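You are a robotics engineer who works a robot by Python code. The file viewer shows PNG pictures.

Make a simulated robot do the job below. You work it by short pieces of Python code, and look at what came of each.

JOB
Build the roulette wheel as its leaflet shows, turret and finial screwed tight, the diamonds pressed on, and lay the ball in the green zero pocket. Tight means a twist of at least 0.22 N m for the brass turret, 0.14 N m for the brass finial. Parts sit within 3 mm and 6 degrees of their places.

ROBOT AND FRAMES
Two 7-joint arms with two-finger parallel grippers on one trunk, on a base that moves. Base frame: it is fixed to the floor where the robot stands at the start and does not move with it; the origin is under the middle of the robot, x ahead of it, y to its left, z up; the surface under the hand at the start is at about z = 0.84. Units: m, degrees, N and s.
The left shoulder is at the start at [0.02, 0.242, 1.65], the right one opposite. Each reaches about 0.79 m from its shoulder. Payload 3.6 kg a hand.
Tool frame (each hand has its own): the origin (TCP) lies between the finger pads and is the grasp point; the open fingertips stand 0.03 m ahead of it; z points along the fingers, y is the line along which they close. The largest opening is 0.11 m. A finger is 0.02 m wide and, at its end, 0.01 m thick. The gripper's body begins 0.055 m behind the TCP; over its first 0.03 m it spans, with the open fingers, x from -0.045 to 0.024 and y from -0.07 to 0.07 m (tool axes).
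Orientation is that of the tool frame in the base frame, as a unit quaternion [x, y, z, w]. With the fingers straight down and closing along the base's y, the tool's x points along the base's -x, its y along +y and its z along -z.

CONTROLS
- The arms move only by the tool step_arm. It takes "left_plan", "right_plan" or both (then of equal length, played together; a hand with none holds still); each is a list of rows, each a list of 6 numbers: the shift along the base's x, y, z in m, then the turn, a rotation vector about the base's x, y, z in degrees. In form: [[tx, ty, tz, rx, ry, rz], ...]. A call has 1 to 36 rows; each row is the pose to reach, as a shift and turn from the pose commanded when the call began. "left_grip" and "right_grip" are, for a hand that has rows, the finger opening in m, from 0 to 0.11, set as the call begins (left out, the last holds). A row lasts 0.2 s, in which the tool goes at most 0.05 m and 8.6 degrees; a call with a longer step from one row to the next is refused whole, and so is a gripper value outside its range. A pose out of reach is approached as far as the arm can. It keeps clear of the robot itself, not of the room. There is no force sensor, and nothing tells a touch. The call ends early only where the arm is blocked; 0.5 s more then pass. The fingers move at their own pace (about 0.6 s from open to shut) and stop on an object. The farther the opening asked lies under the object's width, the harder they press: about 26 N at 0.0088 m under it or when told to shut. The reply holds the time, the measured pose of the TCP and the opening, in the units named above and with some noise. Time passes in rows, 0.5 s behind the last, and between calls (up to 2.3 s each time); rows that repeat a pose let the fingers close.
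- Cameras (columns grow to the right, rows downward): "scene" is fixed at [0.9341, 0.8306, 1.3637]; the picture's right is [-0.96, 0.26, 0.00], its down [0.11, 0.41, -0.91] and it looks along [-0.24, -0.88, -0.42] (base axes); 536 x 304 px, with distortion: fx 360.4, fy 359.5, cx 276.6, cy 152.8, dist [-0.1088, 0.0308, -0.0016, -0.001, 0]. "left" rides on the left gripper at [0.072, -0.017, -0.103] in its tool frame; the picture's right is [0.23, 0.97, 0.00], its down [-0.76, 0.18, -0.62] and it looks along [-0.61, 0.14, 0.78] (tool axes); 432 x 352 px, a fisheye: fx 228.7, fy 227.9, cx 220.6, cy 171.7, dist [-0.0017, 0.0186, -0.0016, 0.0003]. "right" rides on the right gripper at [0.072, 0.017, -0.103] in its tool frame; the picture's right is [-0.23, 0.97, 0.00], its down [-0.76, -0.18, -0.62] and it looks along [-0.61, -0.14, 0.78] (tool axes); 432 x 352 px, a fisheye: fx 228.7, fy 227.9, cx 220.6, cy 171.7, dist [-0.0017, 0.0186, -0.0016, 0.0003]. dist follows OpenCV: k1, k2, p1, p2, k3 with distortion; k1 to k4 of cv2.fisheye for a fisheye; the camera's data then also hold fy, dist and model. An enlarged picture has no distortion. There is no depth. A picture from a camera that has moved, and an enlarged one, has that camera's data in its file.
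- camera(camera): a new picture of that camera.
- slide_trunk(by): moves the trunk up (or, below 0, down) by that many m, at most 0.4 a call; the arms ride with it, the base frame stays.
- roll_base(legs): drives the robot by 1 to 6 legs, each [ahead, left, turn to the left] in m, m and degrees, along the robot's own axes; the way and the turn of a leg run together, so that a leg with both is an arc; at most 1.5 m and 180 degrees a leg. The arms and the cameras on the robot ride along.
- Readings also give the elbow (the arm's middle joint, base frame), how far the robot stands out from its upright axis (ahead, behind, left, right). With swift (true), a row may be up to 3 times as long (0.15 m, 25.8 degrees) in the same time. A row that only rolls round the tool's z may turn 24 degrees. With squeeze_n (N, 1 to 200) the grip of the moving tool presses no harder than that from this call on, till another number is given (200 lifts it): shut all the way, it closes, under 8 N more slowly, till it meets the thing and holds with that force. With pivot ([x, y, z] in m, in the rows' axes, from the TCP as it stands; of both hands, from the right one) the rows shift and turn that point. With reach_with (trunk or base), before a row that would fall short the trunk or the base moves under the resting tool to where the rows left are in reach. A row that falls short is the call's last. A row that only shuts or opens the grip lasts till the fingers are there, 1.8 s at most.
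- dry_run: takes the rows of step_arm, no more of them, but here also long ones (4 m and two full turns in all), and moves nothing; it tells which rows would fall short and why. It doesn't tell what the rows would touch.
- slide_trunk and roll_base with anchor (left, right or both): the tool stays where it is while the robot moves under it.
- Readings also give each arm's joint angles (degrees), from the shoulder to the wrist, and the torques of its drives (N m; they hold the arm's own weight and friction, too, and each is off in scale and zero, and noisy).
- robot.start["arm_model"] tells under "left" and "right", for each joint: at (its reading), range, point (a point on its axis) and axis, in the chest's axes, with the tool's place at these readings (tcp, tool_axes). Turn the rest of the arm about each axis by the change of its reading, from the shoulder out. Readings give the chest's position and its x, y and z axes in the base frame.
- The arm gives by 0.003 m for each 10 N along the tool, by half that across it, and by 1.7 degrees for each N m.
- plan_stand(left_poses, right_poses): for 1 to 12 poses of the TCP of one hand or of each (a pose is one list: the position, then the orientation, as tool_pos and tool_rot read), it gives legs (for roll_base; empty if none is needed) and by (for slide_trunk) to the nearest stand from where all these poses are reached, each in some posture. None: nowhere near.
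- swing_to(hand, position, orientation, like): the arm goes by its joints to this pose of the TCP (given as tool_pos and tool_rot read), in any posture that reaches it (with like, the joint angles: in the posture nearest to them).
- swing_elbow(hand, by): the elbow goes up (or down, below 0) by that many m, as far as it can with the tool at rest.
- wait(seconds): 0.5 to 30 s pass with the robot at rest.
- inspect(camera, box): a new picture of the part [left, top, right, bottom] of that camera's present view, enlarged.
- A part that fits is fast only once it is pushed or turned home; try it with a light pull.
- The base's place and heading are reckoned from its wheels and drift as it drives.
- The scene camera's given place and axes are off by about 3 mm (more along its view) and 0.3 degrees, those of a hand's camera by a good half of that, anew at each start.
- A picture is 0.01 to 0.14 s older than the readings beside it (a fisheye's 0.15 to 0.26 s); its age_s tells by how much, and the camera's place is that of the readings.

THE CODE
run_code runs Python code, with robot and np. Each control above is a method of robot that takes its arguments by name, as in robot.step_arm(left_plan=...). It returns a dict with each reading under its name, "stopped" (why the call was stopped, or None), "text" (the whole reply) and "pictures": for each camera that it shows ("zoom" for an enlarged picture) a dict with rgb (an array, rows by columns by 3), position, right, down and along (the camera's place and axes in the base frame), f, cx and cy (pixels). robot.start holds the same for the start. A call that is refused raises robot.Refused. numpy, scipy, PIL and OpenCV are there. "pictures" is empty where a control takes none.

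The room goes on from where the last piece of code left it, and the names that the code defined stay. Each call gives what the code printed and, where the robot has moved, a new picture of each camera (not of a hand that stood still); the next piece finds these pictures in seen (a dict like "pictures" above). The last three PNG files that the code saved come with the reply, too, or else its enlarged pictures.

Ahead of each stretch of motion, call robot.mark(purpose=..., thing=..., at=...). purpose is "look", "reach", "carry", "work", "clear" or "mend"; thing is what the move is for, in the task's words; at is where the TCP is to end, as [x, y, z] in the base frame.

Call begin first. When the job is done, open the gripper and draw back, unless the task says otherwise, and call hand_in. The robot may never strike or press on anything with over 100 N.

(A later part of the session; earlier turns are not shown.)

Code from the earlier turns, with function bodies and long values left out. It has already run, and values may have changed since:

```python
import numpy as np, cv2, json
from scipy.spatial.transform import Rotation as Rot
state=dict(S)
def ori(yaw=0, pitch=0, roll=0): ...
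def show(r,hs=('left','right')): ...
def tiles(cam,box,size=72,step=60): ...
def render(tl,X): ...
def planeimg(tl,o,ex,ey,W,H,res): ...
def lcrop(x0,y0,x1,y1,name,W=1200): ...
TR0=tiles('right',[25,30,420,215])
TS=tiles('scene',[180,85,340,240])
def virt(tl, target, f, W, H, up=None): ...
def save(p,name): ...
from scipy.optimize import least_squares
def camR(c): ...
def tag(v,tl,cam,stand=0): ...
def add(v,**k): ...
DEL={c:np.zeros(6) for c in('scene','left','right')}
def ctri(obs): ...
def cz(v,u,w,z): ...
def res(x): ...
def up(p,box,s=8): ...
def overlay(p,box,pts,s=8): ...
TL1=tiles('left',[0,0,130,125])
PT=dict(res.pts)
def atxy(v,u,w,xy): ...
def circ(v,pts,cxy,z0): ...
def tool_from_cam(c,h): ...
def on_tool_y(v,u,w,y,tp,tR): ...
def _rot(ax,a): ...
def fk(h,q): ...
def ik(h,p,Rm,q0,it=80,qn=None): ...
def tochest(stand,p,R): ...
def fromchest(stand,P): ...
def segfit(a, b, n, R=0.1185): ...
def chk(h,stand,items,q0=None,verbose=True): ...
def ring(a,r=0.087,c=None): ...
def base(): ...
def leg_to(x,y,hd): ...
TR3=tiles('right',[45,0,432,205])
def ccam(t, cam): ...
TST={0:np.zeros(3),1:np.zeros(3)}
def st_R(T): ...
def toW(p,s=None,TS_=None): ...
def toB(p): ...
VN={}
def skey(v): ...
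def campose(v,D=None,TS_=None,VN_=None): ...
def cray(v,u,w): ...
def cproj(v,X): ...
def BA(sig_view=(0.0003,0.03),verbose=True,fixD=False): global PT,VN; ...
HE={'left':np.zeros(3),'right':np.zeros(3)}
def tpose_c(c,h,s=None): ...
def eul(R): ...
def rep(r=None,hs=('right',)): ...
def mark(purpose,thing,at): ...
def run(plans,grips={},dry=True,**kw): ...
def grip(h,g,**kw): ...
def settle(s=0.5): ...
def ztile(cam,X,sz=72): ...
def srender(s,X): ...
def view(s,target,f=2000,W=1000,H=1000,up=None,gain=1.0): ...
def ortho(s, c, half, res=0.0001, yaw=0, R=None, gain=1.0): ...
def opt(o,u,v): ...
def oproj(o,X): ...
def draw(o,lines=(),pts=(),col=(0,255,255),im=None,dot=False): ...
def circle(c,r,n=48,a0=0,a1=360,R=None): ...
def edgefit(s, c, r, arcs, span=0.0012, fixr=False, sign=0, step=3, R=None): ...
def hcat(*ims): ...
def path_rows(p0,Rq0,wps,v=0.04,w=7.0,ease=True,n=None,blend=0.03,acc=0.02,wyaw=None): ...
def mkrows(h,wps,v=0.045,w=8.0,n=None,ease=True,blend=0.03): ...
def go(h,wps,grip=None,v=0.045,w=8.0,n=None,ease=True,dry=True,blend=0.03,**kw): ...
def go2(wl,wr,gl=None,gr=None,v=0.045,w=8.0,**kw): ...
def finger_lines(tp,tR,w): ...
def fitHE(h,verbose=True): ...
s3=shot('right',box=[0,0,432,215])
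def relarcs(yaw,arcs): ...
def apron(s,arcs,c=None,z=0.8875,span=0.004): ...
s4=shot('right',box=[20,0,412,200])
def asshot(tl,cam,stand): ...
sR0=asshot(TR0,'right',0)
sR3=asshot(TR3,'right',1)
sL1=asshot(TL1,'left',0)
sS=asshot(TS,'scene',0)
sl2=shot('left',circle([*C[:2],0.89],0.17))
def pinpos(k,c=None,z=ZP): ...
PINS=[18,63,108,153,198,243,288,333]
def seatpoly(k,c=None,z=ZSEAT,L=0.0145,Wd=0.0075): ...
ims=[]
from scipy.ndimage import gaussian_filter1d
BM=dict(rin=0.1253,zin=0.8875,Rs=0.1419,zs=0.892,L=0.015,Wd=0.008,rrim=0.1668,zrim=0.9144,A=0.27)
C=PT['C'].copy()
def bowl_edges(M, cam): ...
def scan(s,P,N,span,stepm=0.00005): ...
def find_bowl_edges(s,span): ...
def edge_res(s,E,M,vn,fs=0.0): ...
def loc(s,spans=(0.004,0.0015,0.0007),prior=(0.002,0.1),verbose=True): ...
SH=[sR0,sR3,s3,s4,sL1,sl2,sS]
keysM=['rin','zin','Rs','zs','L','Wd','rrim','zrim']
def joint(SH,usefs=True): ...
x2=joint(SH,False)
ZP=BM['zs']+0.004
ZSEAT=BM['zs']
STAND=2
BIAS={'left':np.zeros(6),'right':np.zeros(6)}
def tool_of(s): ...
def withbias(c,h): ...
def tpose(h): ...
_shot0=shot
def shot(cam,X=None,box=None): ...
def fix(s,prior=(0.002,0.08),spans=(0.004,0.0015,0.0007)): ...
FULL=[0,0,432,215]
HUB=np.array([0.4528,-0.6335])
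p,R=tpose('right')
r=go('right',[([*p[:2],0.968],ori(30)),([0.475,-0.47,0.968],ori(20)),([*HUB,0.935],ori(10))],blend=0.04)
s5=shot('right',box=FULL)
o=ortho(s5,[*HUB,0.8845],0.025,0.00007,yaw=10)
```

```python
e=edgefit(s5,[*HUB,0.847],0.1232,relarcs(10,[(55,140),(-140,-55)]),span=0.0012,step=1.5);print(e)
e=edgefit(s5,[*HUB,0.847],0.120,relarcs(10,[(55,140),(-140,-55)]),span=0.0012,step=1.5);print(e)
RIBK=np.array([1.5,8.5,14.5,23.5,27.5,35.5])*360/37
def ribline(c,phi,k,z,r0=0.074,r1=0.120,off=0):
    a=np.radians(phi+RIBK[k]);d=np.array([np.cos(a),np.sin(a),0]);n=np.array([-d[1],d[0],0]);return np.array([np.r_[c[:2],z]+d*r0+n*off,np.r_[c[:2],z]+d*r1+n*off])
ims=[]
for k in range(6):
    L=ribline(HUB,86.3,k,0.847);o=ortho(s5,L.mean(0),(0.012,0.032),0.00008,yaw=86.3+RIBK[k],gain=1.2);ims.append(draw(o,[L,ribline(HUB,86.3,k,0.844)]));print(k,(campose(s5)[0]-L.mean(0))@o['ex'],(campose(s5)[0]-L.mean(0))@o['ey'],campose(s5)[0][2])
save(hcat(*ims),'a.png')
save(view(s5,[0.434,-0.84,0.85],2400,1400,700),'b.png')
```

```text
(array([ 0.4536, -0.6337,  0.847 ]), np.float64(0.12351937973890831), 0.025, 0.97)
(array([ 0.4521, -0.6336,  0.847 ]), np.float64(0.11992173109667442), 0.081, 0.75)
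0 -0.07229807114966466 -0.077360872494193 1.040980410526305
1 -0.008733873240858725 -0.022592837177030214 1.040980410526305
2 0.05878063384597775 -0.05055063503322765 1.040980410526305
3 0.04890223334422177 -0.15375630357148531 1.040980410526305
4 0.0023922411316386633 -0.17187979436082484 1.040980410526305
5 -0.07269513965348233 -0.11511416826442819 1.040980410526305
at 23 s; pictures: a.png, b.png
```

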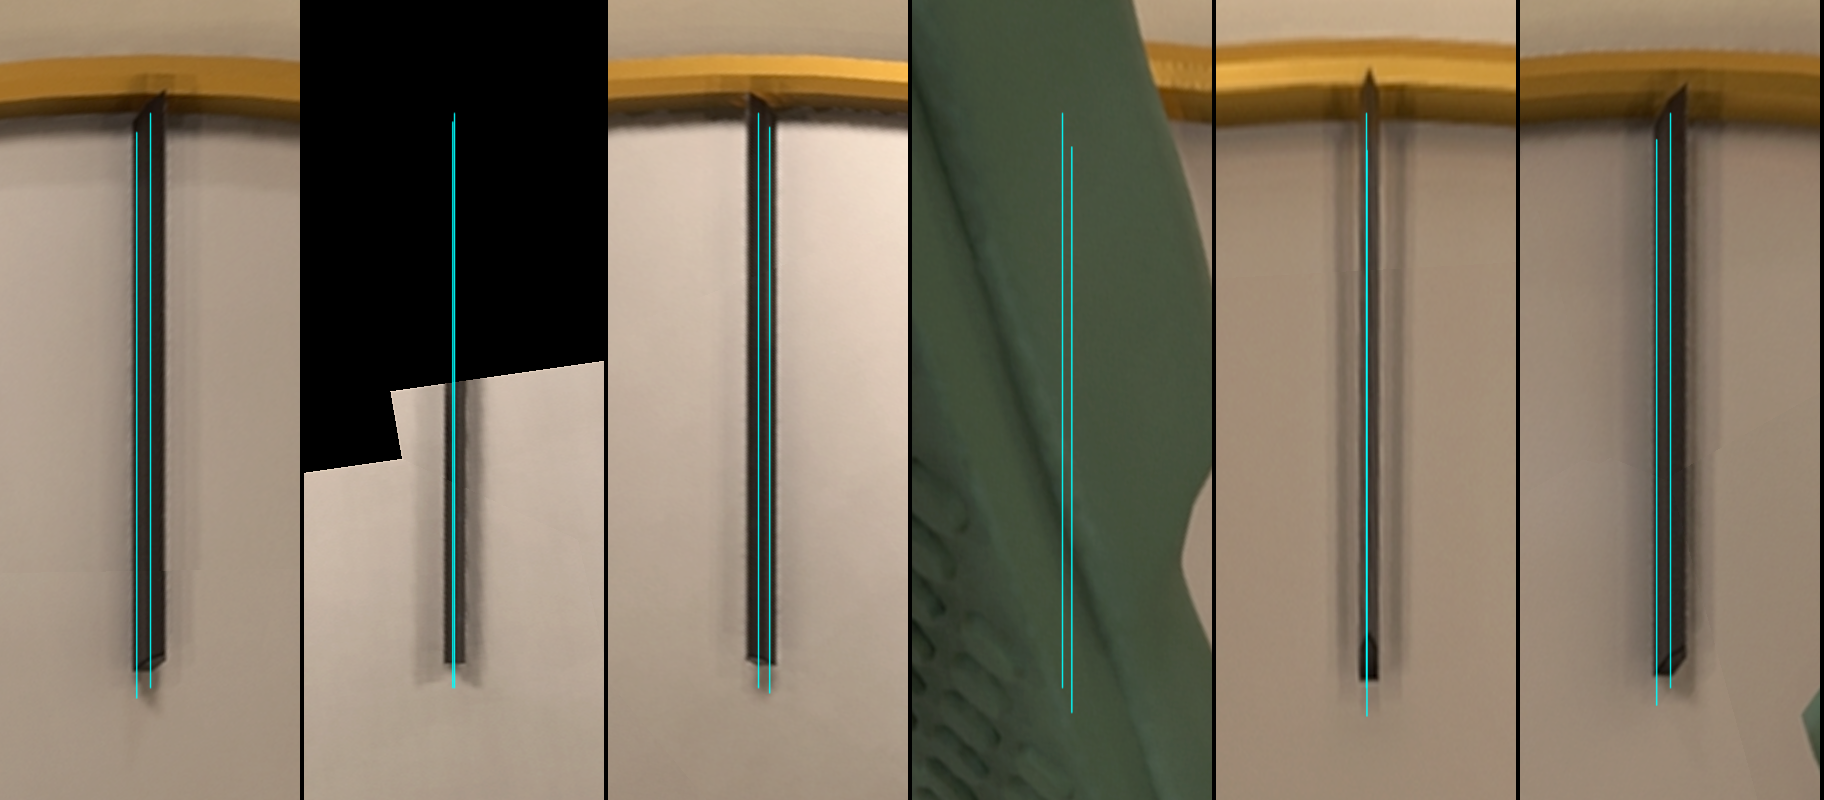

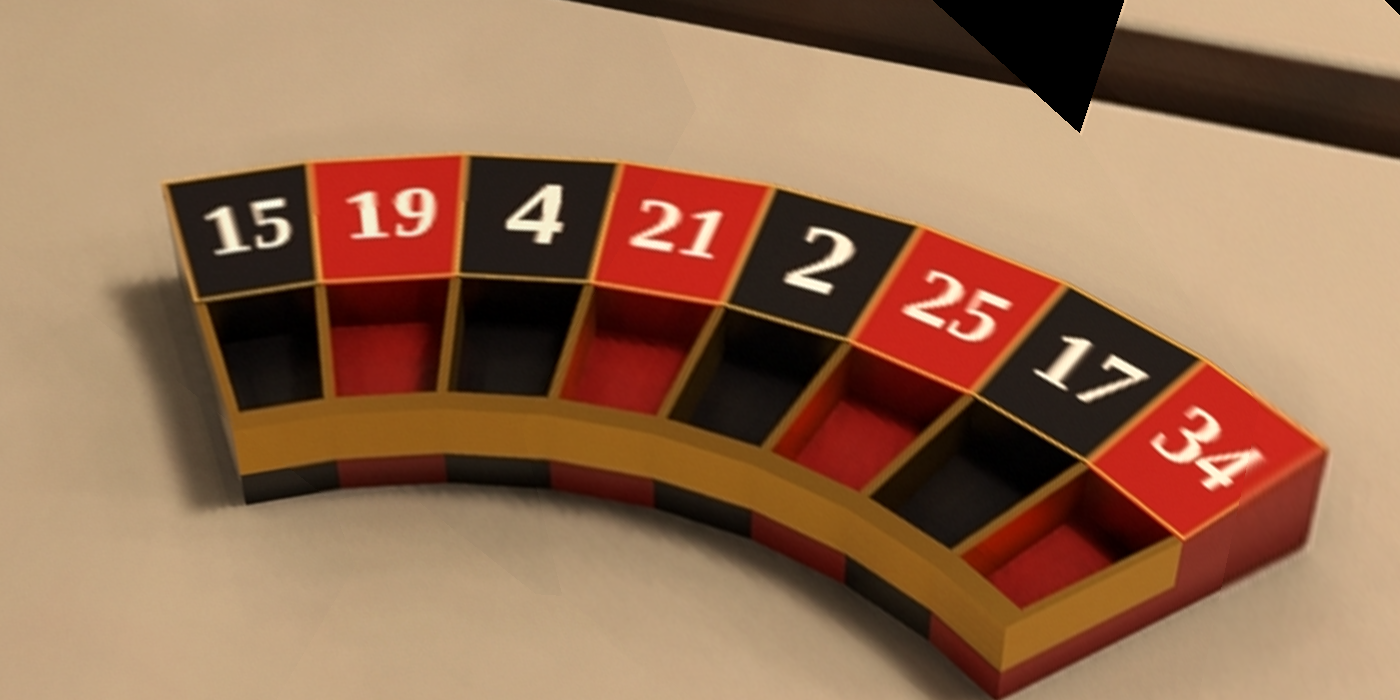

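```python
HB=np.array([0.4530,-0.6336])
mark('reach','rotor',[*HB,0.880])
r=go('right',[([*HB,0.880],ori(10))],v=0.03)
r=grip('right',0.0);rep(r);zg=tpose('right')[0][2]
mark('carry','rotor',[*C[:2],0.950])
r=go('right',[([*HB,0.972],ori(10)),([C[0]-0.002,C[1]-0.02,0.972],ori(20)),([*C[:2],0.950],ori(20))],blend=0.025,v=0.04);settle();rep(r)
s6=fix(shot('right',box=FULL));tp,tR=s6['tool']
o=ortho(s6,[*C[:2],0.916],0.17,0.0003,yaw=20);save(draw(o,[circle([*C[:2],BM['zrim']],BM['rrim'],120),circle([*C[:2],BM['zin']],BM['rin'],120)],dot=True),'a.png')
```

```text
t=25.3 
  right [ 0.4512 -0.634   0.8788] [ 9.65  0.28 -0.02] w=0.0278 j [-24, 45, -8, 102, 61, -81, 48] elb [ 0.231 -0.768  1.192] tq [2.04, 7.88, 4.12, 3.57, -0.16, -0.11, 0.0]
t=29.3 
  right [ 0.515  -0.2343  0.949 ] [20.09 -0.18 -0.1 ] w=0.0278 j [28, 4, -45, 78, 61, -117, 82] elb [ 0.372 -0.484  1.142] tq [15.44, -3.64, 3.53, 7.34, -0.1, -0.07, 0.08]
loc right n [0, 80, 32] med 0.15 in 0.95 dW [0.6695 0.3895 0.2255] rot [0.14 0.04 0.06]
  tool [ 0.5156 -0.2336  0.9487] [20.14 -0.17  0.04]
at 29 s; pictures: scene, right, a.png
```

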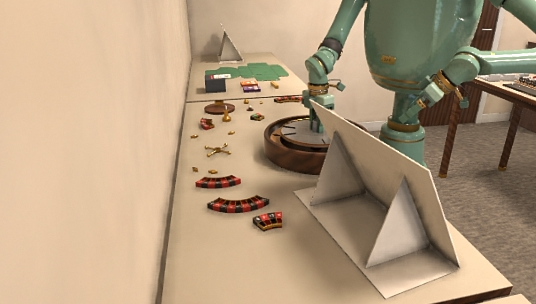

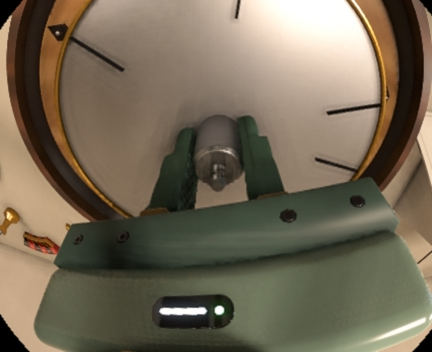

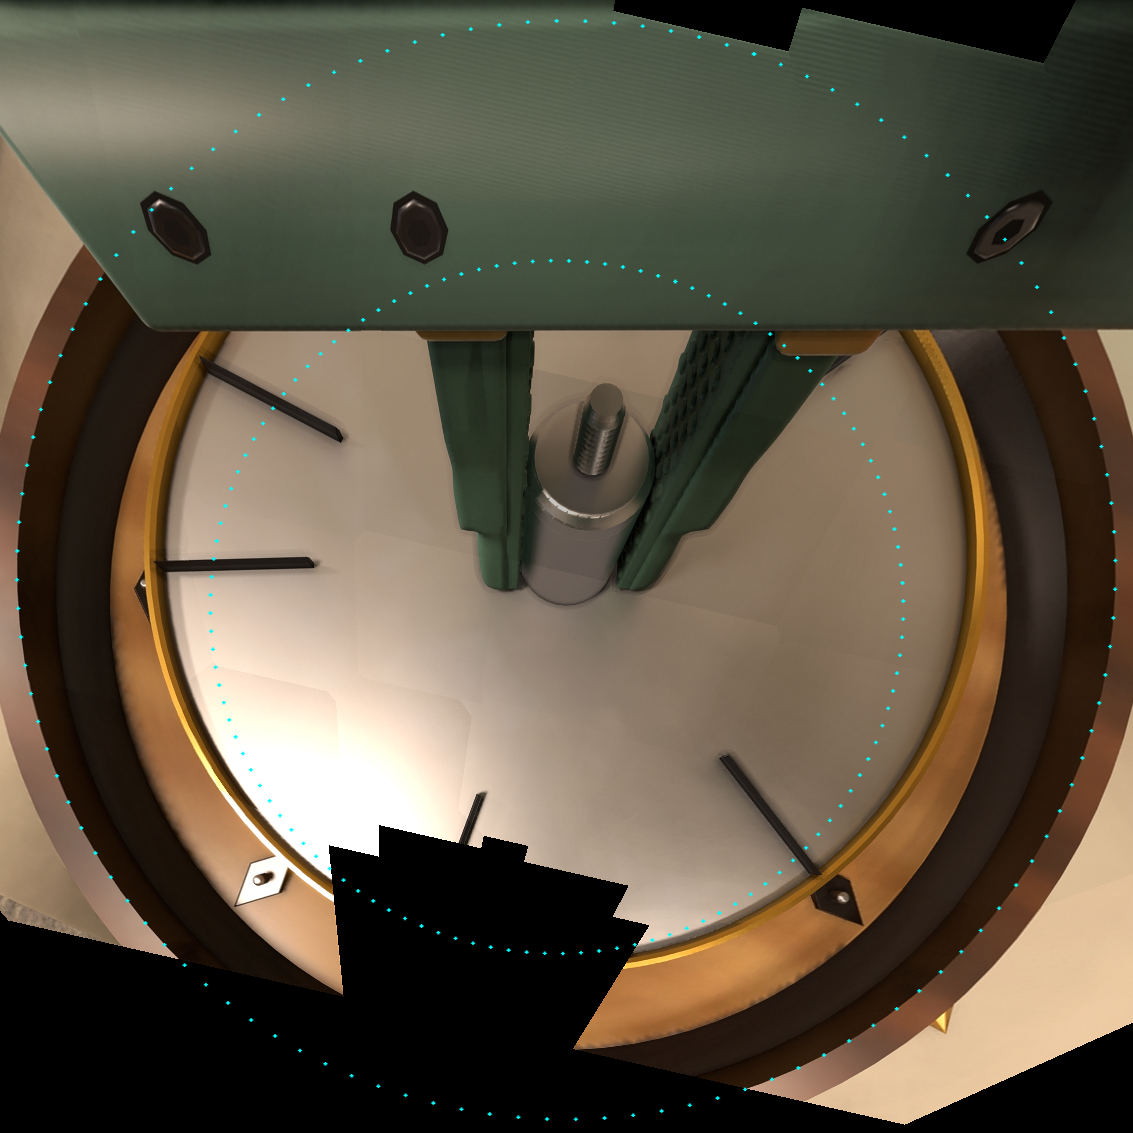

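```python
dz=tp[2]-zg
e1=edgefit(s6,[*tp[:2],0.847+dz],0.1235,relarcs(20,[(60,140),(-155,-90)]),span=0.003,step=1.5);print('lip',e1)
e2=edgefit(s6,[*tp[:2],0.844+dz],0.014,relarcs(20,[(110,240)]),span=0.002,fixr=True);print('foot',e2)
e3=edgefit(s6,[*tp[:2],0.8845+dz],0.012,relarcs(20,[(90,260)]),span=0.0015,fixr=True);print('top',e3)
o=ortho(s6,[*tp[:2],0.844+dz],(0.03,0.03),0.00008,yaw=20,gain=1.3)
im1=draw(o,[circle(e2[0],0.014),circle(e3[0],0.012),circle([*e2[0][:2],0.8985+dz],0.0025,16)],dot=True)
sl=shot('left',circle([*C[:2],0.914],0.13));vl=view(sl,[*C[:2],0.914],2200,1400,600,gain=1.3)
save(im1,'a.png');save(draw(vl,[circle([*e2[0][:2],0.847+dz],0.1235,120),circle([*C[:2],BM['zrim']],BM['rrim'],120)],dot=True),'b.png')
```

```text
lip (array([ 0.5173, -0.2341,  0.9169]), np.float64(0.12417985412282183), 0.12, 0.58)
foot (array([ 0.5168, -0.2333,  0.9139]), 0.014, 0.039, 0.89)
top (array([ 0.5163, -0.2337,  0.9544]), 0.012, 0.106, 0.77)
at 29 s; pictures: a.png, b.png
```

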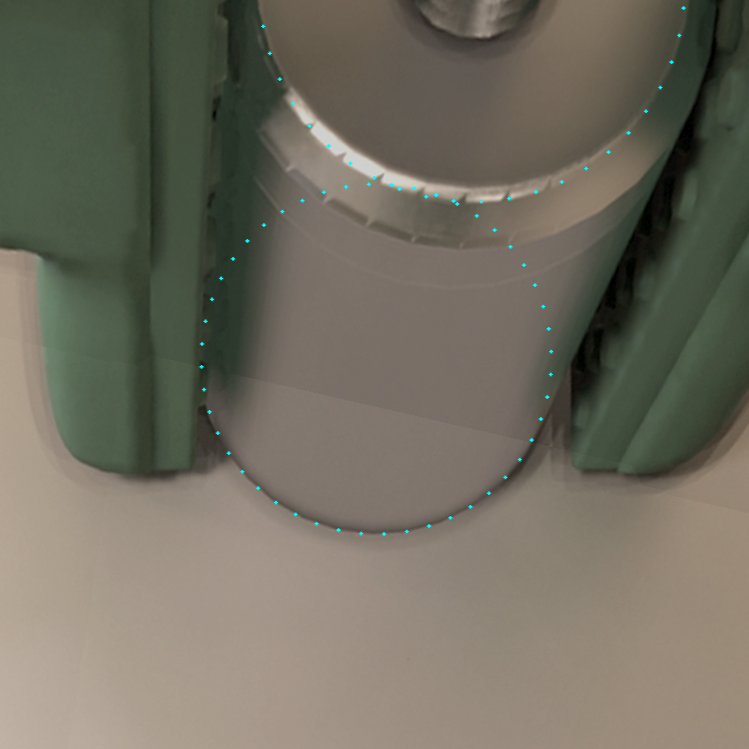

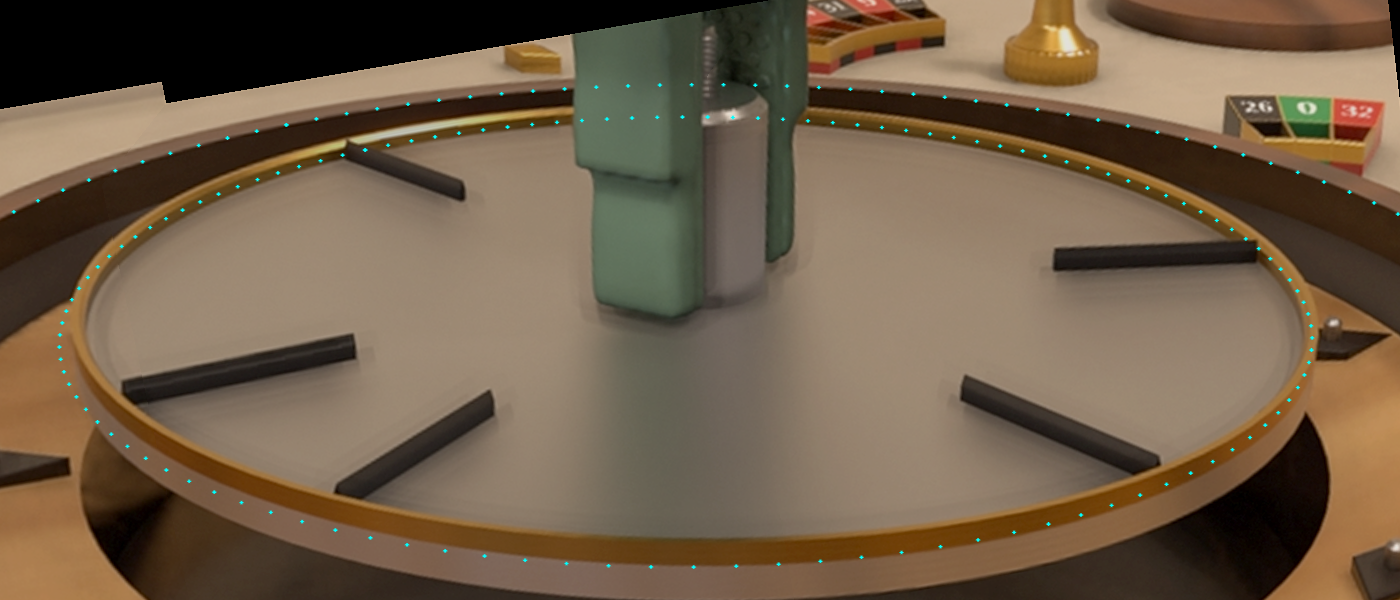

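```python
d=C[:2]-np.array([0.5161,-0.2336]);tgt=np.array([tp[0]+d[0],tp[1]+d[1],zg+0.0255])
mark('carry','rotor',tgt)
r=go('right',[([*tgt[:2],0.946],ori(20,0.1)),(tgt,ori(20,0.1))],v=0.008,blend=0.002);settle();rep(r);print(tgt)
s7=fix(shot('right',box=FULL));tp,tR=s7['tool']
sl=fix(shot('left',circle([*C[:2],0.9],0.17)));vl=view(sl,[*C[:2],0.88],2200,1400,700,gain=1.3)
save(draw(vl,[circle([*C[:2],0.872],0.120,120),circle([*C[:2],0.872],0.014,16)],dot=True),'b.png')
o=ortho(s7,[*C[:2],0.872],0.15,0.0003,yaw=20);save(draw(o,[circle([*C[:2],0.872],0.120,120),circle([*C[:2],0.872],0.014,24)],dot=True),'a.png')
```

```text
t=31.3 
  right [ 0.5144 -0.2342  0.9052] [20.12 -0.1   0.1 ] w=0.0278 j [28, 3, -48, 69, 55, -104, 75] elb [ 0.368 -0.483  1.144] tq [15.6, -4.17, 3.48, 7.24, -0.05, 0.01, 0.1]
[ 0.5132 -0.2344  0.9043]
loc right n [98, 32, 44] med 0.42 in 0.99 dW [ 0.1361  0.6814 -0.3433] rot [0.01 0.1  0.09]
  tool [ 0.5137 -0.2341  0.9045] [20.15 -0.21  0.  ]
loc left n [163, 94, 71] med 0.37 in 0.99 dW [ 1.2913  0.8336 -0.8748] rot [-0.09  0.02 -0.07]
  tool [ 0.2899 -0.0391  1.039 ] [-44.7   39.86  -0.46]
at 31 s; pictures: scene, right, b.png, a.png
```

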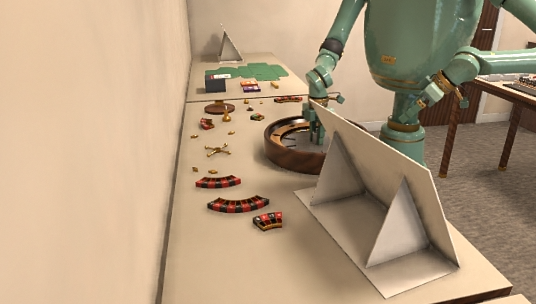

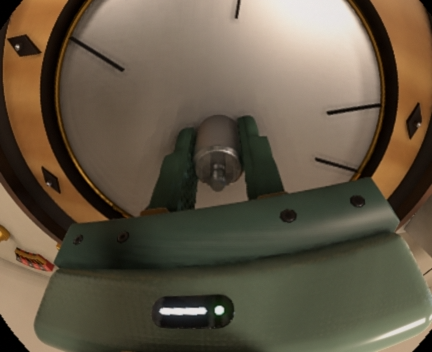

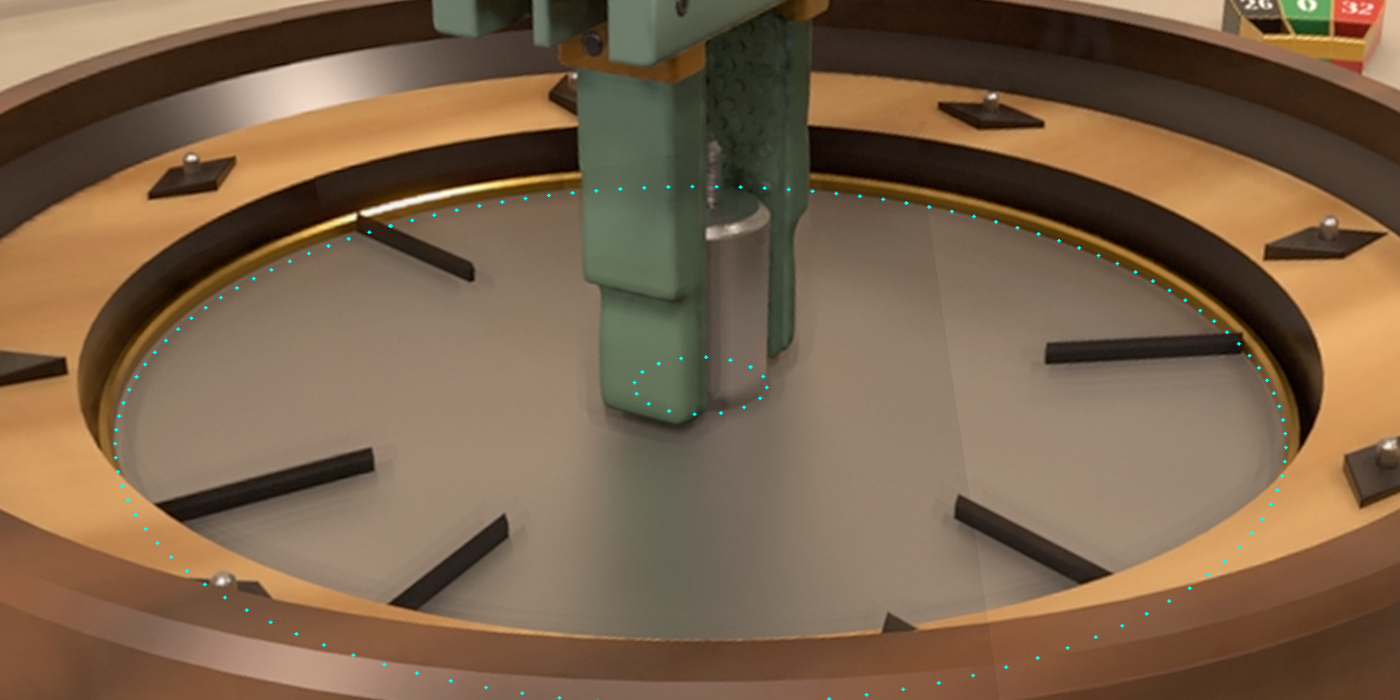

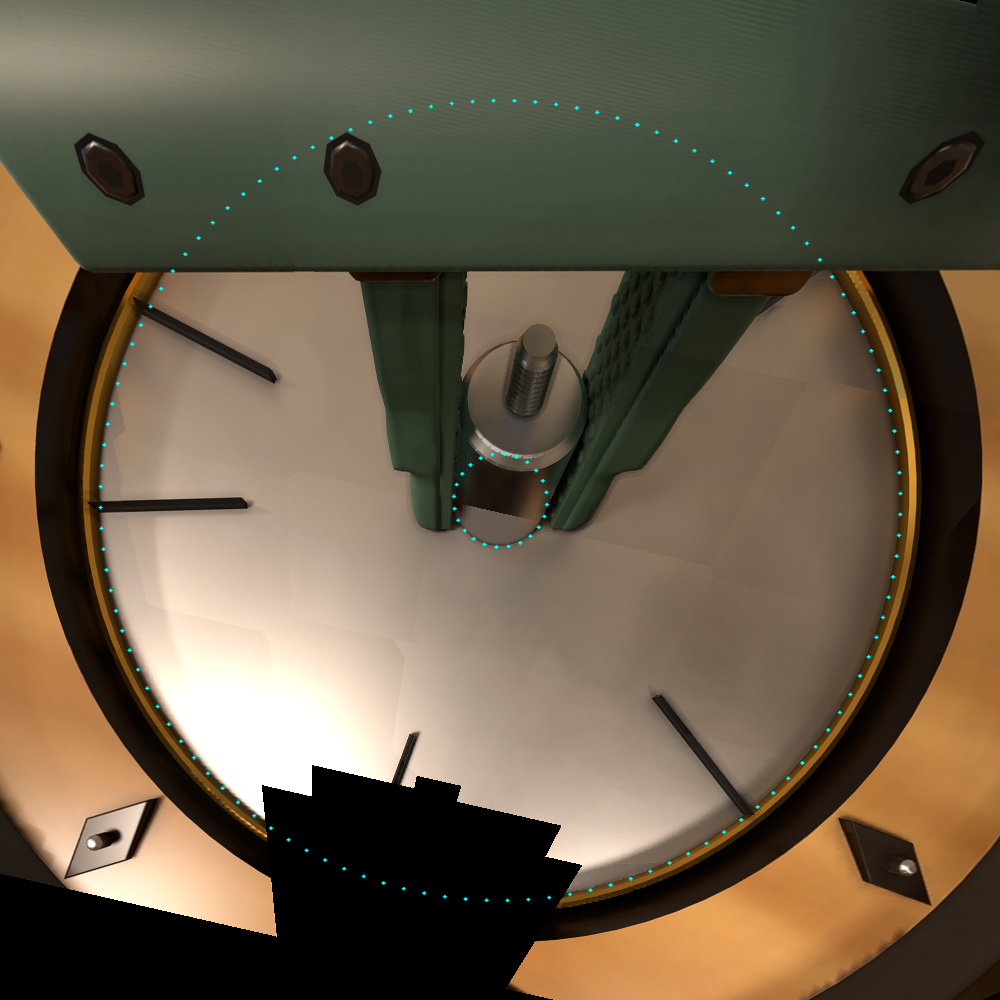

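```python
r=run({'right':[[0,0,-0.0015,0,0,0]]},dry=False);settle();rep(r)
s7=fix(shot('right',box=FULL))
sl=shot('left',circle([*C[:2],0.88],0.13))
print(edgefit(sl,[*C[:2],0.872],0.120,[(-100,20)],span=0.003,fixr=True))
print(edgefit(s7,[*C[:2],0.872],0.120,relarcs(20,[(65,130),(-150,-60)]),span=0.0015,step=1.5))
```

```text
t=32.1 
  right [ 0.5132 -0.2341  0.9034] [20.24 -0.3   0.03] w=0.0278 j [28, 3, -48, 69, 55, -104, 74] elb [ 0.369 -0.48   1.144] tq [14.65, -3.67, 3.2, 7.24, -0.16, -0.02, 0.13]
loc right n [98, 31, 45] med 0.45 in 0.99 dW [0.3083 0.7259 0.018 ] rot [ 0.    0.03 -0.01]
  tool [ 0.5136 -0.2342  0.9038] [20.14 -0.23 -0.  ]
(array([ 0.5152, -0.233 ,  0.872 ]), 0.12, 0.241, 0.4)
(array([ 0.514 , -0.2341,  0.872 ]), np.float64(0.11918632038450569), 0.102, 0.69)
at 32 s; pictures: scene, 405_zoom.png, 406_zoom.png, 407_zoom.png
```

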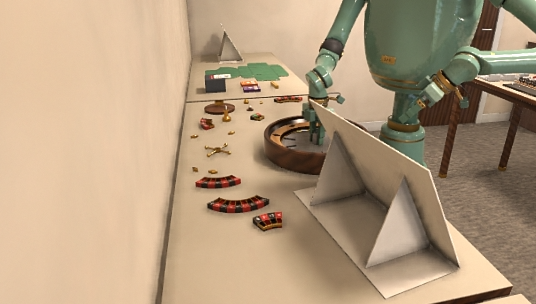

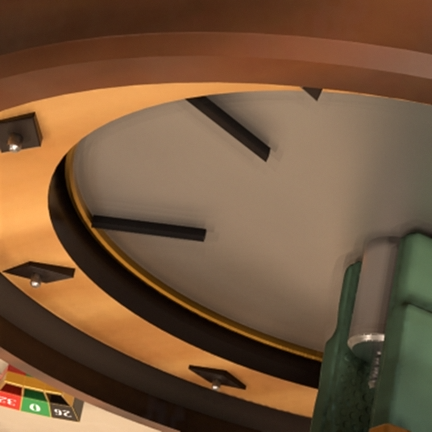

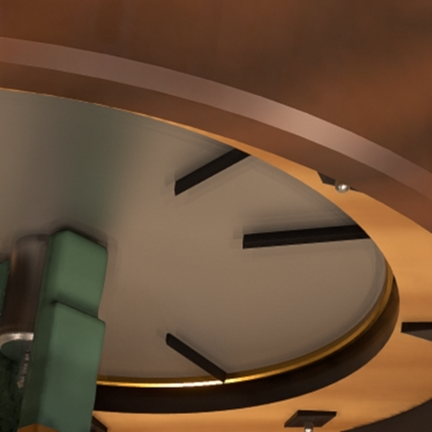

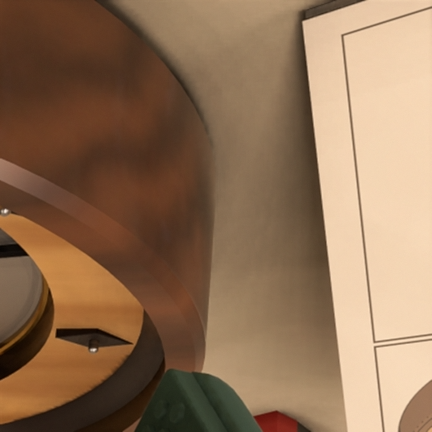

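```python
PK=360/37
SM=dict(Ro=0.1180,Rb=0.0988,Ho=0.0160,Hb=0.0135,es=0.0005,ee=0.0017)
def pol(r,a,z=0): return np.array([r*np.cos(np.radians(a)),r*np.sin(np.radians(a)),z])
def seg_edges(n,M):
    P=[];N=[];T=[];t=np.linspace(0.16,0.84,5)[:,None]
    for j in range(n):
        a0=(j-n/2)*PK;a1=a0+PK
        V=[pol(M['Rb'],a0,M['Hb']),pol(M['Ro'],a0,M['Ho']),pol(M['Ro'],a1,M['Ho']),pol(M['Rb'],a1,M['Hb'])]
        nz=np.cross(V[1]-V[0],V[3]-V[0]);nz/=np.linalg.norm(nz)
        for i in range(4):
            A_,B_=V[i],V[(i+1)%4];e=(B_-A_)/np.linalg.norm(B_-A_);nn=np.cross(e,nz)
            ins=0 if i in(1,3) else (M['ee'] if (i==0 and j==0) or (i==2 and j==n-1) else M['es'])
            P.append(A_+(B_-A_)*t-nn*ins);N.append(np.tile(nn,(5,1)));T.append(np.tile(e,(5,1)))
    return np.concatenate(P),np.concatenate(N),np.concatenate(T)
def find_seg_edges(s,n,c,R,span):
    P,N,T=seg_edges(n,SM);P=c+R.apply(P);N=R.apply(N);T=R.apply(T);cp=campose(s)[0]
    t=np.arange(-span-0.0008,span+0.0008,0.00005)
    ims=[srender(s,P[:,None,:]+N[:,None,:]*t[None,:,None]+T[:,None,:]*k).astype(np.float32) for k in(-0.0008,-0.0004,0,0.0004,0.0008)]
    ok=np.min([i.sum(2).min(1) for i in ims],0)>0;im=np.mean(ims,0)
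    lin=np.minimum(im[...,0],im[...,1])-0.8*np.maximum(0,im[...,2]-0.62*im[...,1])*2
    sig=max(1.5,np.linalg.norm(P.mean(0)-cp)/1372/0.00005*0.6)
    g=gaussian_filter1d(lin,sig,axis=1,order=1);g[:,np.abs(t)>span]=0
    # the first strong rise, going outward
    i=np.arange(len(P));mx=g.max(1)[:,None];pk=(g>0.55*mx)&(g>=np.roll(g,1,1))&(g>=np.roll(g,-1,1));k=np.clip(pk.argmax(1),1,len(t)-2)
    y0,y1,y2=g[i,k-1],g[i,k],g[i,k+1];off=t[k]+0.00005*np.clip(0.5*(y0-y2)/(y0-2*y1+y2-1e-9),-1,1)
    co=im[i,np.clip(k+5,0,len(t)-1)];ci=im[i,np.clip(k-12,0,len(t)-1)]
    ok&=(co[:,0]>co[:,2]*1.15)&(np.abs(off)<span*0.97)&(lin[i,np.clip(k+5,0,len(t)-1)]-lin[i,np.clip(k-12,0,len(t)-1)]>14)&(co[:,0]>0.8*co[:,1])
    D=P+N*off[:,None]-cp;D/=np.linalg.norm(D,axis=1)[:,None]
    return dict(i=np.where(ok)[0],D=D[ok],o=cp)
def seg_res(E,ME,c,R):
    P=c+R.apply(ME[0][E['i']]);T=R.apply(ME[2][E['i']]);nn=np.cross(T,E['D']);nn/=np.linalg.norm(nn,axis=1)[:,None]
    return np.einsum('ij,ij->i',nn,P-E['o'])/(0.00004+0.0003*np.linalg.norm(P-E['o'],axis=1))
MID=np.array([0.1,0,0.008])
def seg_apply(c,R,x):
    Rn=Rot.from_rotvec(x[3:])*R;return c+R.apply(MID)+x[:3]-Rn.apply(MID),Rn
def segpose(ss,n,c,R,spans=(0.003,0.002,0.0012,0.0007),pz=0.002,pt=1.0,verbose=True):
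    ss=ss if isinstance(ss,list) else [ss];c=np.array(c,float);x=np.zeros(6);ME=seg_edges(n,SM)
    for sp in spans:
        Es=[find_seg_edges(s,n,*seg_apply(c,R,x),sp) for s in ss]
        f=lambda x:np.r_[np.concatenate([seg_res(E,ME,*seg_apply(c,R,x)) for E in Es]),x[:2]/0.01,x[2]/pz*2,x[3:5]/np.radians(pt)*2,x[5]/0.1]
        x=least_squares(f,x,x_scale=1e-3,loss='cauchy' if sp<0.0015 else 'soft_l1').x
    c2,R2=seg_apply(c,R,x);e=np.concatenate([seg_res(E,ME,c2,R2) for E in Es])
    if verbose: print('seg',n,'n',len(e),'/',20*n*len(ss),'med %.2f in %.2f'%(np.median(np.abs(e)),(np.abs(e)<2).mean()),'c',c2,'mid',c2+R2.apply([0.1,0,0]),'ypr',R2.as_euler('ZYX',degrees=True).round(2))
    segpose.Es=Es;return c2,R2
def Rz(a): return Rot.from_euler('z',a,degrees=True)
def seg_lines(n,c,R,Ri=0.074,Hi=0.013,Ro=0.1185,cut=0.0012):
    A=(np.arange(n+1)-n/2)*PK;L=[]
    def arc(r,z):
        a=A.copy();a[0]+=np.degrees(cut/r);a[-1]-=np.degrees(cut/r);return np.array([pol(r,x,z) for x in a])
    o,b,i,ob,ib=arc(Ro,SM['Ho']),arc(SM['Rb']-0.0005,SM['Hb']),arc(Ri,Hi),arc(Ro,0),arc(Ri,0)
    L=[o,b,i,ib]+[np.array([ib[k],i[k],b[k],o[k],ob[k],ib[k]]) for k in(0,-1)]
    return [c+R.apply(l) for l in L]
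ZT=0.840
H=ZT+0.016
SP={}
for n,a,b in((3,'s3b','s3a'),(8,'s8b','s8a'),(6,'s6b','s6a')):
    c_,ang,L=segfit(PT[a],PT[b],n);SP[n]=(np.r_[c_,ZT],Rz(ang));print(n,c_,ang,L)
sets=[(3,sR3),(8,s5),(8,sR0),(6,sR3)];fits=[]
for n,s in sets:
    c_,R_=segpose(s,n,*SP[n],pz=0.0005,pt=0.1);fits.append((n,s,c_,R_,segpose.Es[0]))
kS=list(SM)
def f(x):
    M=dict(zip(kS,x[:6]));out=[]
    for j,(n,s,c_,R_,E) in enumerate(fits):
        y=x[6+4*j:10+4*j];out+=[seg_res(E,seg_edges(n,M),*seg_apply(c_,R_,np.r_[y[:3],0,0,y[3]])),[y[2]/0.0003]]
    return np.concatenate(out+[[(x[2]-0.016)/0.0001]])
so=least_squares(f,np.r_[[SM[k] for k in kS],np.zeros(4*len(fits))],x_scale=1e-3,loss='cauchy');print(dict(zip(kS,so.x[:6].round(5))),so.x[6:].reshape(-1,4)*1000)
SM.update(dict(zip(kS,so.x[:6])))
SP[8]=segpose(s5,8,*SP[8],pz=0.002,pt=0.1);SP[3]=segpose(sR3,3,*SP[3],pz=0.001,pt=0.1)
v=view(s5,[0.434,-0.84,0.85],2400,1400,700);save(draw(v,seg_lines(8,*SP[8])),'a.png')
```

```text
3 [ 0.5743 -0.5474] -49.9831568037286 0.056216549885952906
8 [ 0.4416 -0.7458] -94.94174587220148 0.1456214724527098
6 [ 0.7641 -0.6043] 2.4379240891837846 0.11292857338687043
seg 3 n 55 / 60 med 0.55 in 1.00 c [ 0.5742 -0.5473  0.8399] mid [ 0.6389 -0.6236  0.8399] ypr [-49.74  -0.    -0.  ]
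seg 8 n 156 / 160 med 1.10 in 0.71 c [ 0.4405 -0.7483  0.8355] mid [ 0.4326 -0.8479  0.8402] ypr [-94.55  -2.7    0.22]
seg 8 n 156 / 160 med 0.73 in 0.79 c [ 0.4413 -0.7456  0.8387] mid [ 0.433  -0.8452  0.8401] ypr [-94.78  -0.8    0.08]
seg 6 n 120 / 120 med 0.69 in 0.97 c [ 0.7649 -0.6035  0.8397] mid [ 0.8648 -0.5996  0.8397] ypr [ 2.28 -0.03  0.01]
{'Ro': np.float64(0.1179), 'Rb': np.float64(0.09856), 'Ho': np.float64(0.01601), 'Hb': np.float64(0.01316), 'es': np.float64(0.00058), 'ee': np.float64(0.00202)} [[ 0.096  -0.1162  0.0308 -0.5993]
 [-0.0443 -0.0522  0.1175  3.1354]
 [ 0.158  -0.4875 -0.079   2.3045]
 [ 0.2391 -0.035   0.0061 -1.3512]]
seg 8 n 160 / 160 med 0.74 in 0.89 c [ 0.4405 -0.7474  0.8382] mid [ 0.4324 -0.8471  0.841 ] ypr [-94.66  -1.61   0.13]
seg 3 n 55 / 60 med 0.30 in 1.00 c [ 0.5743 -0.5474  0.8401] mid [ 0.6389 -0.6237  0.8401] ypr [-49.77   0.     0.  ]
at 32 s; pictures: a.png
```

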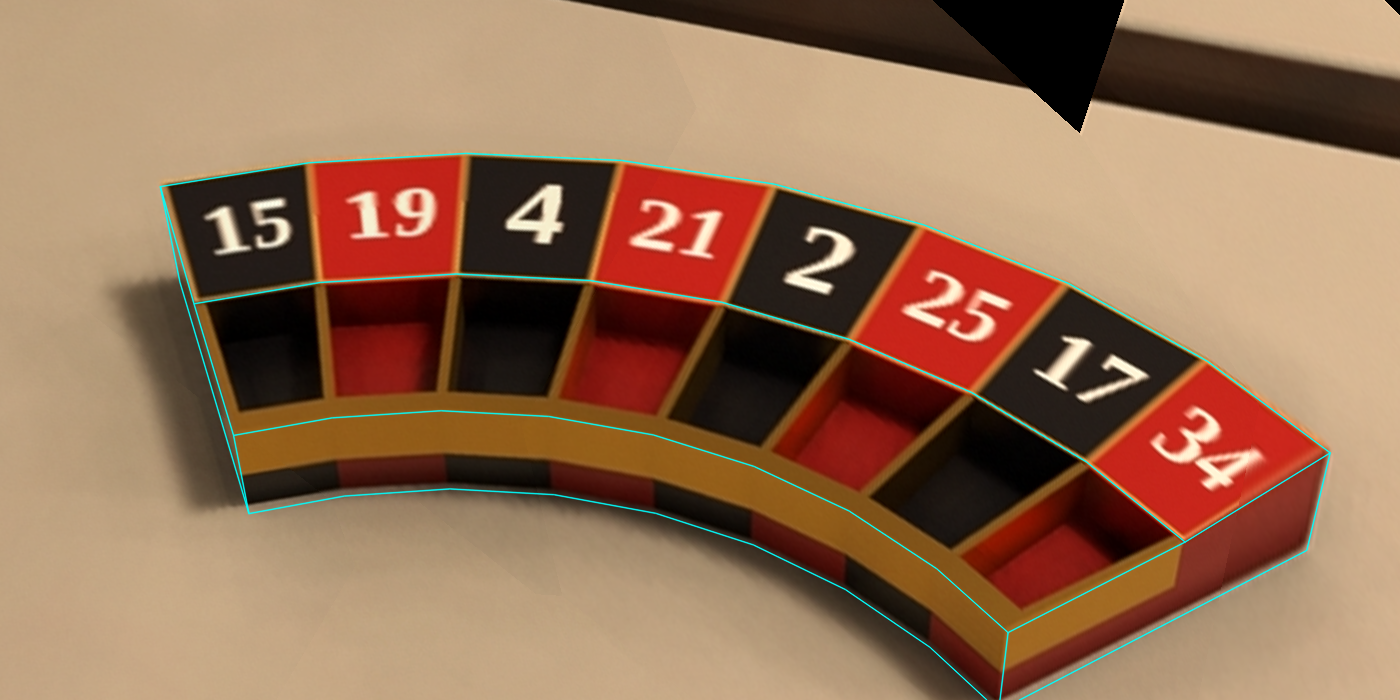

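```python
def level(c,R):
    a=R.as_euler('ZYX',degrees=True)[0];m=c+R.apply([0.1,0,0]);return m-Rz(a).apply([0.1,0,0]),Rz(a)
for it in range(3):
    fits=[]
    for n,s in sets:
        c_,R_=segpose(s,n,*level(*SP[n]),pz=0.0005,pt=0.002,verbose=it==2);fits.append((n,s,c_,R_,segpose.Es[0]))
    so=least_squares(f,np.r_[[SM[k] for k in kS],np.zeros(4*len(fits))],x_scale=1e-3,loss='cauchy');print(dict(zip(kS,so.x[:6].round(5))))
    SM.update(dict(zip(kS,so.x[:6])))
SP[8]=segpose(s5,8,*level(*SP[8]),pz=0.002,pt=0.002);segpose(s5,8,*SP[8],pz=0.002,pt=3)
E=segpose.Es[0];e=seg_res(E,seg_edges(8,SM),*SP[8]);full=np.full(160,np.nan);full[E['i']]=e;print(np.nanmean(full.reshape(8,4,5),2).round(1))
v=view(s5,[0.434,-0.84,0.85],2400,1400,700);save(draw(v,seg_lines(8,*SP[8])),'a.png')
```

```text
{'Ro': np.float64(0.11756), 'Rb': np.float64(0.0987), 'Ho': np.float64(0.016), 'Hb': np.float64(0.01216), 'es': np.float64(0.00056), 'ee': np.float64(0.00196)}
{'Ro': np.float64(0.11756), 'Rb': np.float64(0.09871), 'Ho': np.float64(0.016), 'Hb': np.float64(0.01214), 'es': np.float64(0.00056), 'ee': np.float64(0.00197)}
seg 3 n 55 / 60 med 0.27 in 1.00 c [ 0.5746 -0.5475  0.8401] mid [ 0.6392 -0.6239  0.8401] ypr [-49.79  -0.     0.  ]
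seg 8 n 160 / 160 med 0.40 in 0.98 c [ 0.4408 -0.7467  0.8419] mid [ 0.4324 -0.8463  0.8419] ypr [-94.86  -0.    -0.  ]
seg 8 n 160 / 160 med 0.68 in 0.96 c [ 0.4418 -0.7479  0.8389] mid [ 0.4338 -0.8476  0.8389] ypr [-94.56   0.     0.  ]
seg 6 n 120 / 120 med 0.34 in 1.00 c [ 0.7654 -0.6035  0.84  ] mid [ 0.8654 -0.5996  0.84  ] ypr [ 2.19  0.   -0.  ]
{'Ro': np.float64(0.11756), 'Rb': np.float64(0.09872), 'Ho': np.float64(0.016), 'Hb': np.float64(0.01214), 'es': np.float64(0.00056), 'ee': np.float64(0.00197)}
seg 8 n 160 / 160 med 0.40 in 0.98 c [ 0.4408 -0.7467  0.8419] mid [ 0.4324 -0.8463  0.8419] ypr [-94.87  -0.    -0.  ]
seg 8 n 160 / 160 med 0.30 in 0.97 c [ 0.4414 -0.7462  0.8422] mid [ 0.4322 -0.8457  0.8424] ypr [-95.29  -0.11  -0.4 ]
[[-1.5  1.4  0.   0.7]
 [ 0.   0.7 -0.   0.8]
 [-0.4  0.6  0.   0.7]
 [-0.4  0.4 -0.4  0.4]
 [ 0.3  0.4  0.7  0.4]
 [ 1.2  0.2  0.6  0.4]
 [ 0.4  0.1  0.7  0.5]
 [ 0.4  0.1 -0.  -0. ]]
at 32 s; pictures: a.png
```

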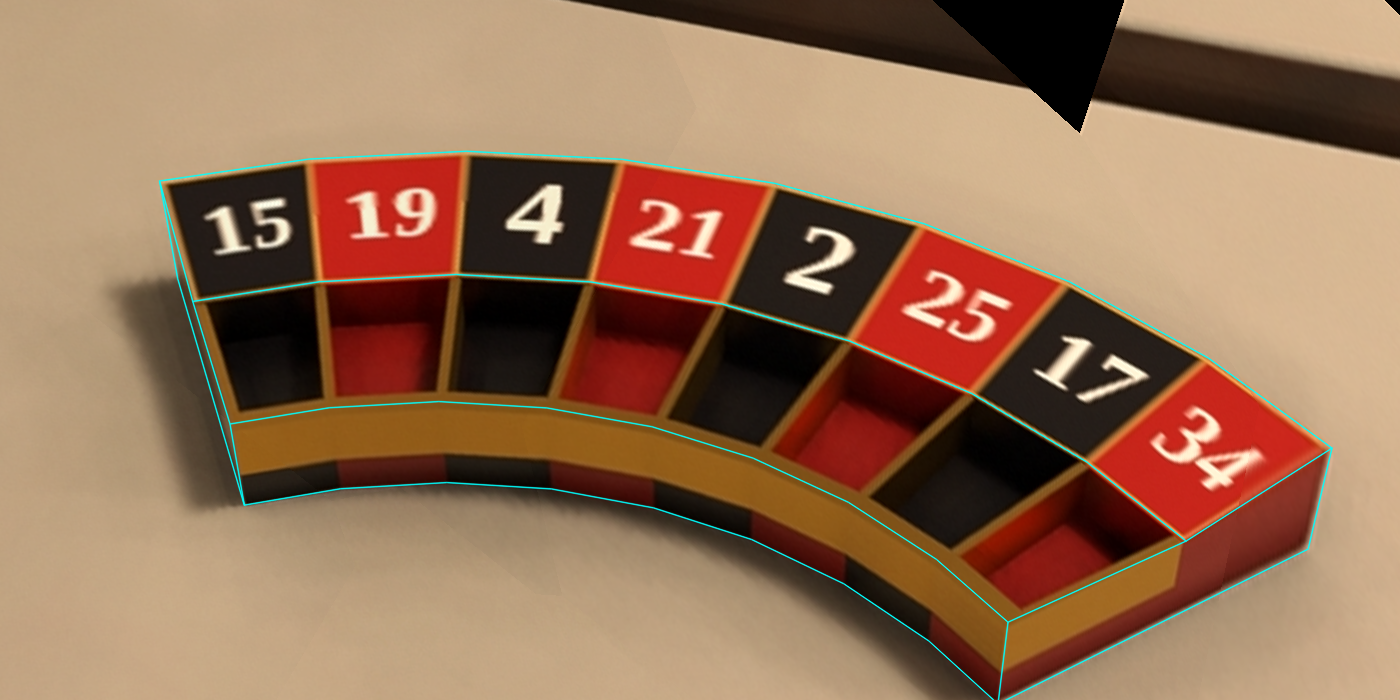

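```python
def seg_lines(n,c,R,Ri=0.074,Hi=0.012,Ro=0.118,cut=0.0014):
    A=(np.arange(n+1)-n/2)*PK
    def arc(r,z):
        a=A.copy();a[0]+=np.degrees(cut/r);a[-1]-=np.degrees(cut/r);return np.array([pol(r,x,z) for x in a])
    o,b,i,ob,ib=arc(Ro,SM['Ho']),arc(0.098,SM['Hb']),arc(Ri,Hi),arc(Ro,0),arc(Ri,0)
    L=[o,b,i,ib]+[np.array([ib[k],i[k],b[k],o[k],ob[k],ib[k]]) for k in(0,-1)]
    return [c+R.apply(l) for l in L]
TIP=0.0298
def seg_grasp(n,c,R,side,h=0.008):
    a=R.as_euler('ZYX',degrees=True)[0]
    return c+R.apply([0.0954,0,h+TIP]),ori(a+90*side)
SP[3]=(np.array([0.5746,-0.5475,ZT]),Rz(-49.79))
p,R=tpose('right');gp,gR=seg_grasp(3,*SP[3],1);print(gp,eul(gR))
mark('clear','rotor',[*p[:2],0.97])
r=grip('right',0.057)
mark('reach','ring piece 26-0-32',gp)
r=go('right',[([*p[:2],0.975],ori(20)),([0.6,-0.5,0.965],ori(34)),([*gp[:2],0.935],gR),(gp,gR)],blend=0.03);settle();rep(r)
s8=shot('right',box=[120,50,330,200]);tp,tR=s8['tool']
SP[3]=segpose(s8,3,*SP[3],pz=0.003,pt=0.1);g2,gR2=seg_grasp(3,*level(*SP[3]),1);print('to go',tR.inv().apply(g2-tp)*1000,eul(gR2)-eul(tR))
v=view(s8,tp+tR.apply([0,0,0.03]),1500,1100,800);save(draw(v,seg_lines(3,*SP[3])+finger_lines(tp,tR,state['right_gripper_width'])),'a.png')
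```

```text
[ 0.6362 -0.6204  0.8778] [40.21 -0.    0.  ]
t=36.6 
  right [ 0.6376 -0.6215  0.8764] [39.97 -0.15  0.16] w=0.0565 j [19, 39, -23, 61, 69, -85, 2] elb [ 0.38  -0.68   1.178] tq [10.0, 8.71, 3.98, 3.57, -0.13, -0.1, 0.12]
seg 3 n 60 / 60 med 0.81 in 0.73 c [ 0.5734 -0.5472  0.8423] mid [ 0.6378 -0.6237  0.8423] ypr [-49.9    0.    -0.03]
to go [ 1.2093  2.8433 -3.6843] [ 0.13  0.15 -0.16]
at 37 s; pictures: scene, right, a.png
```

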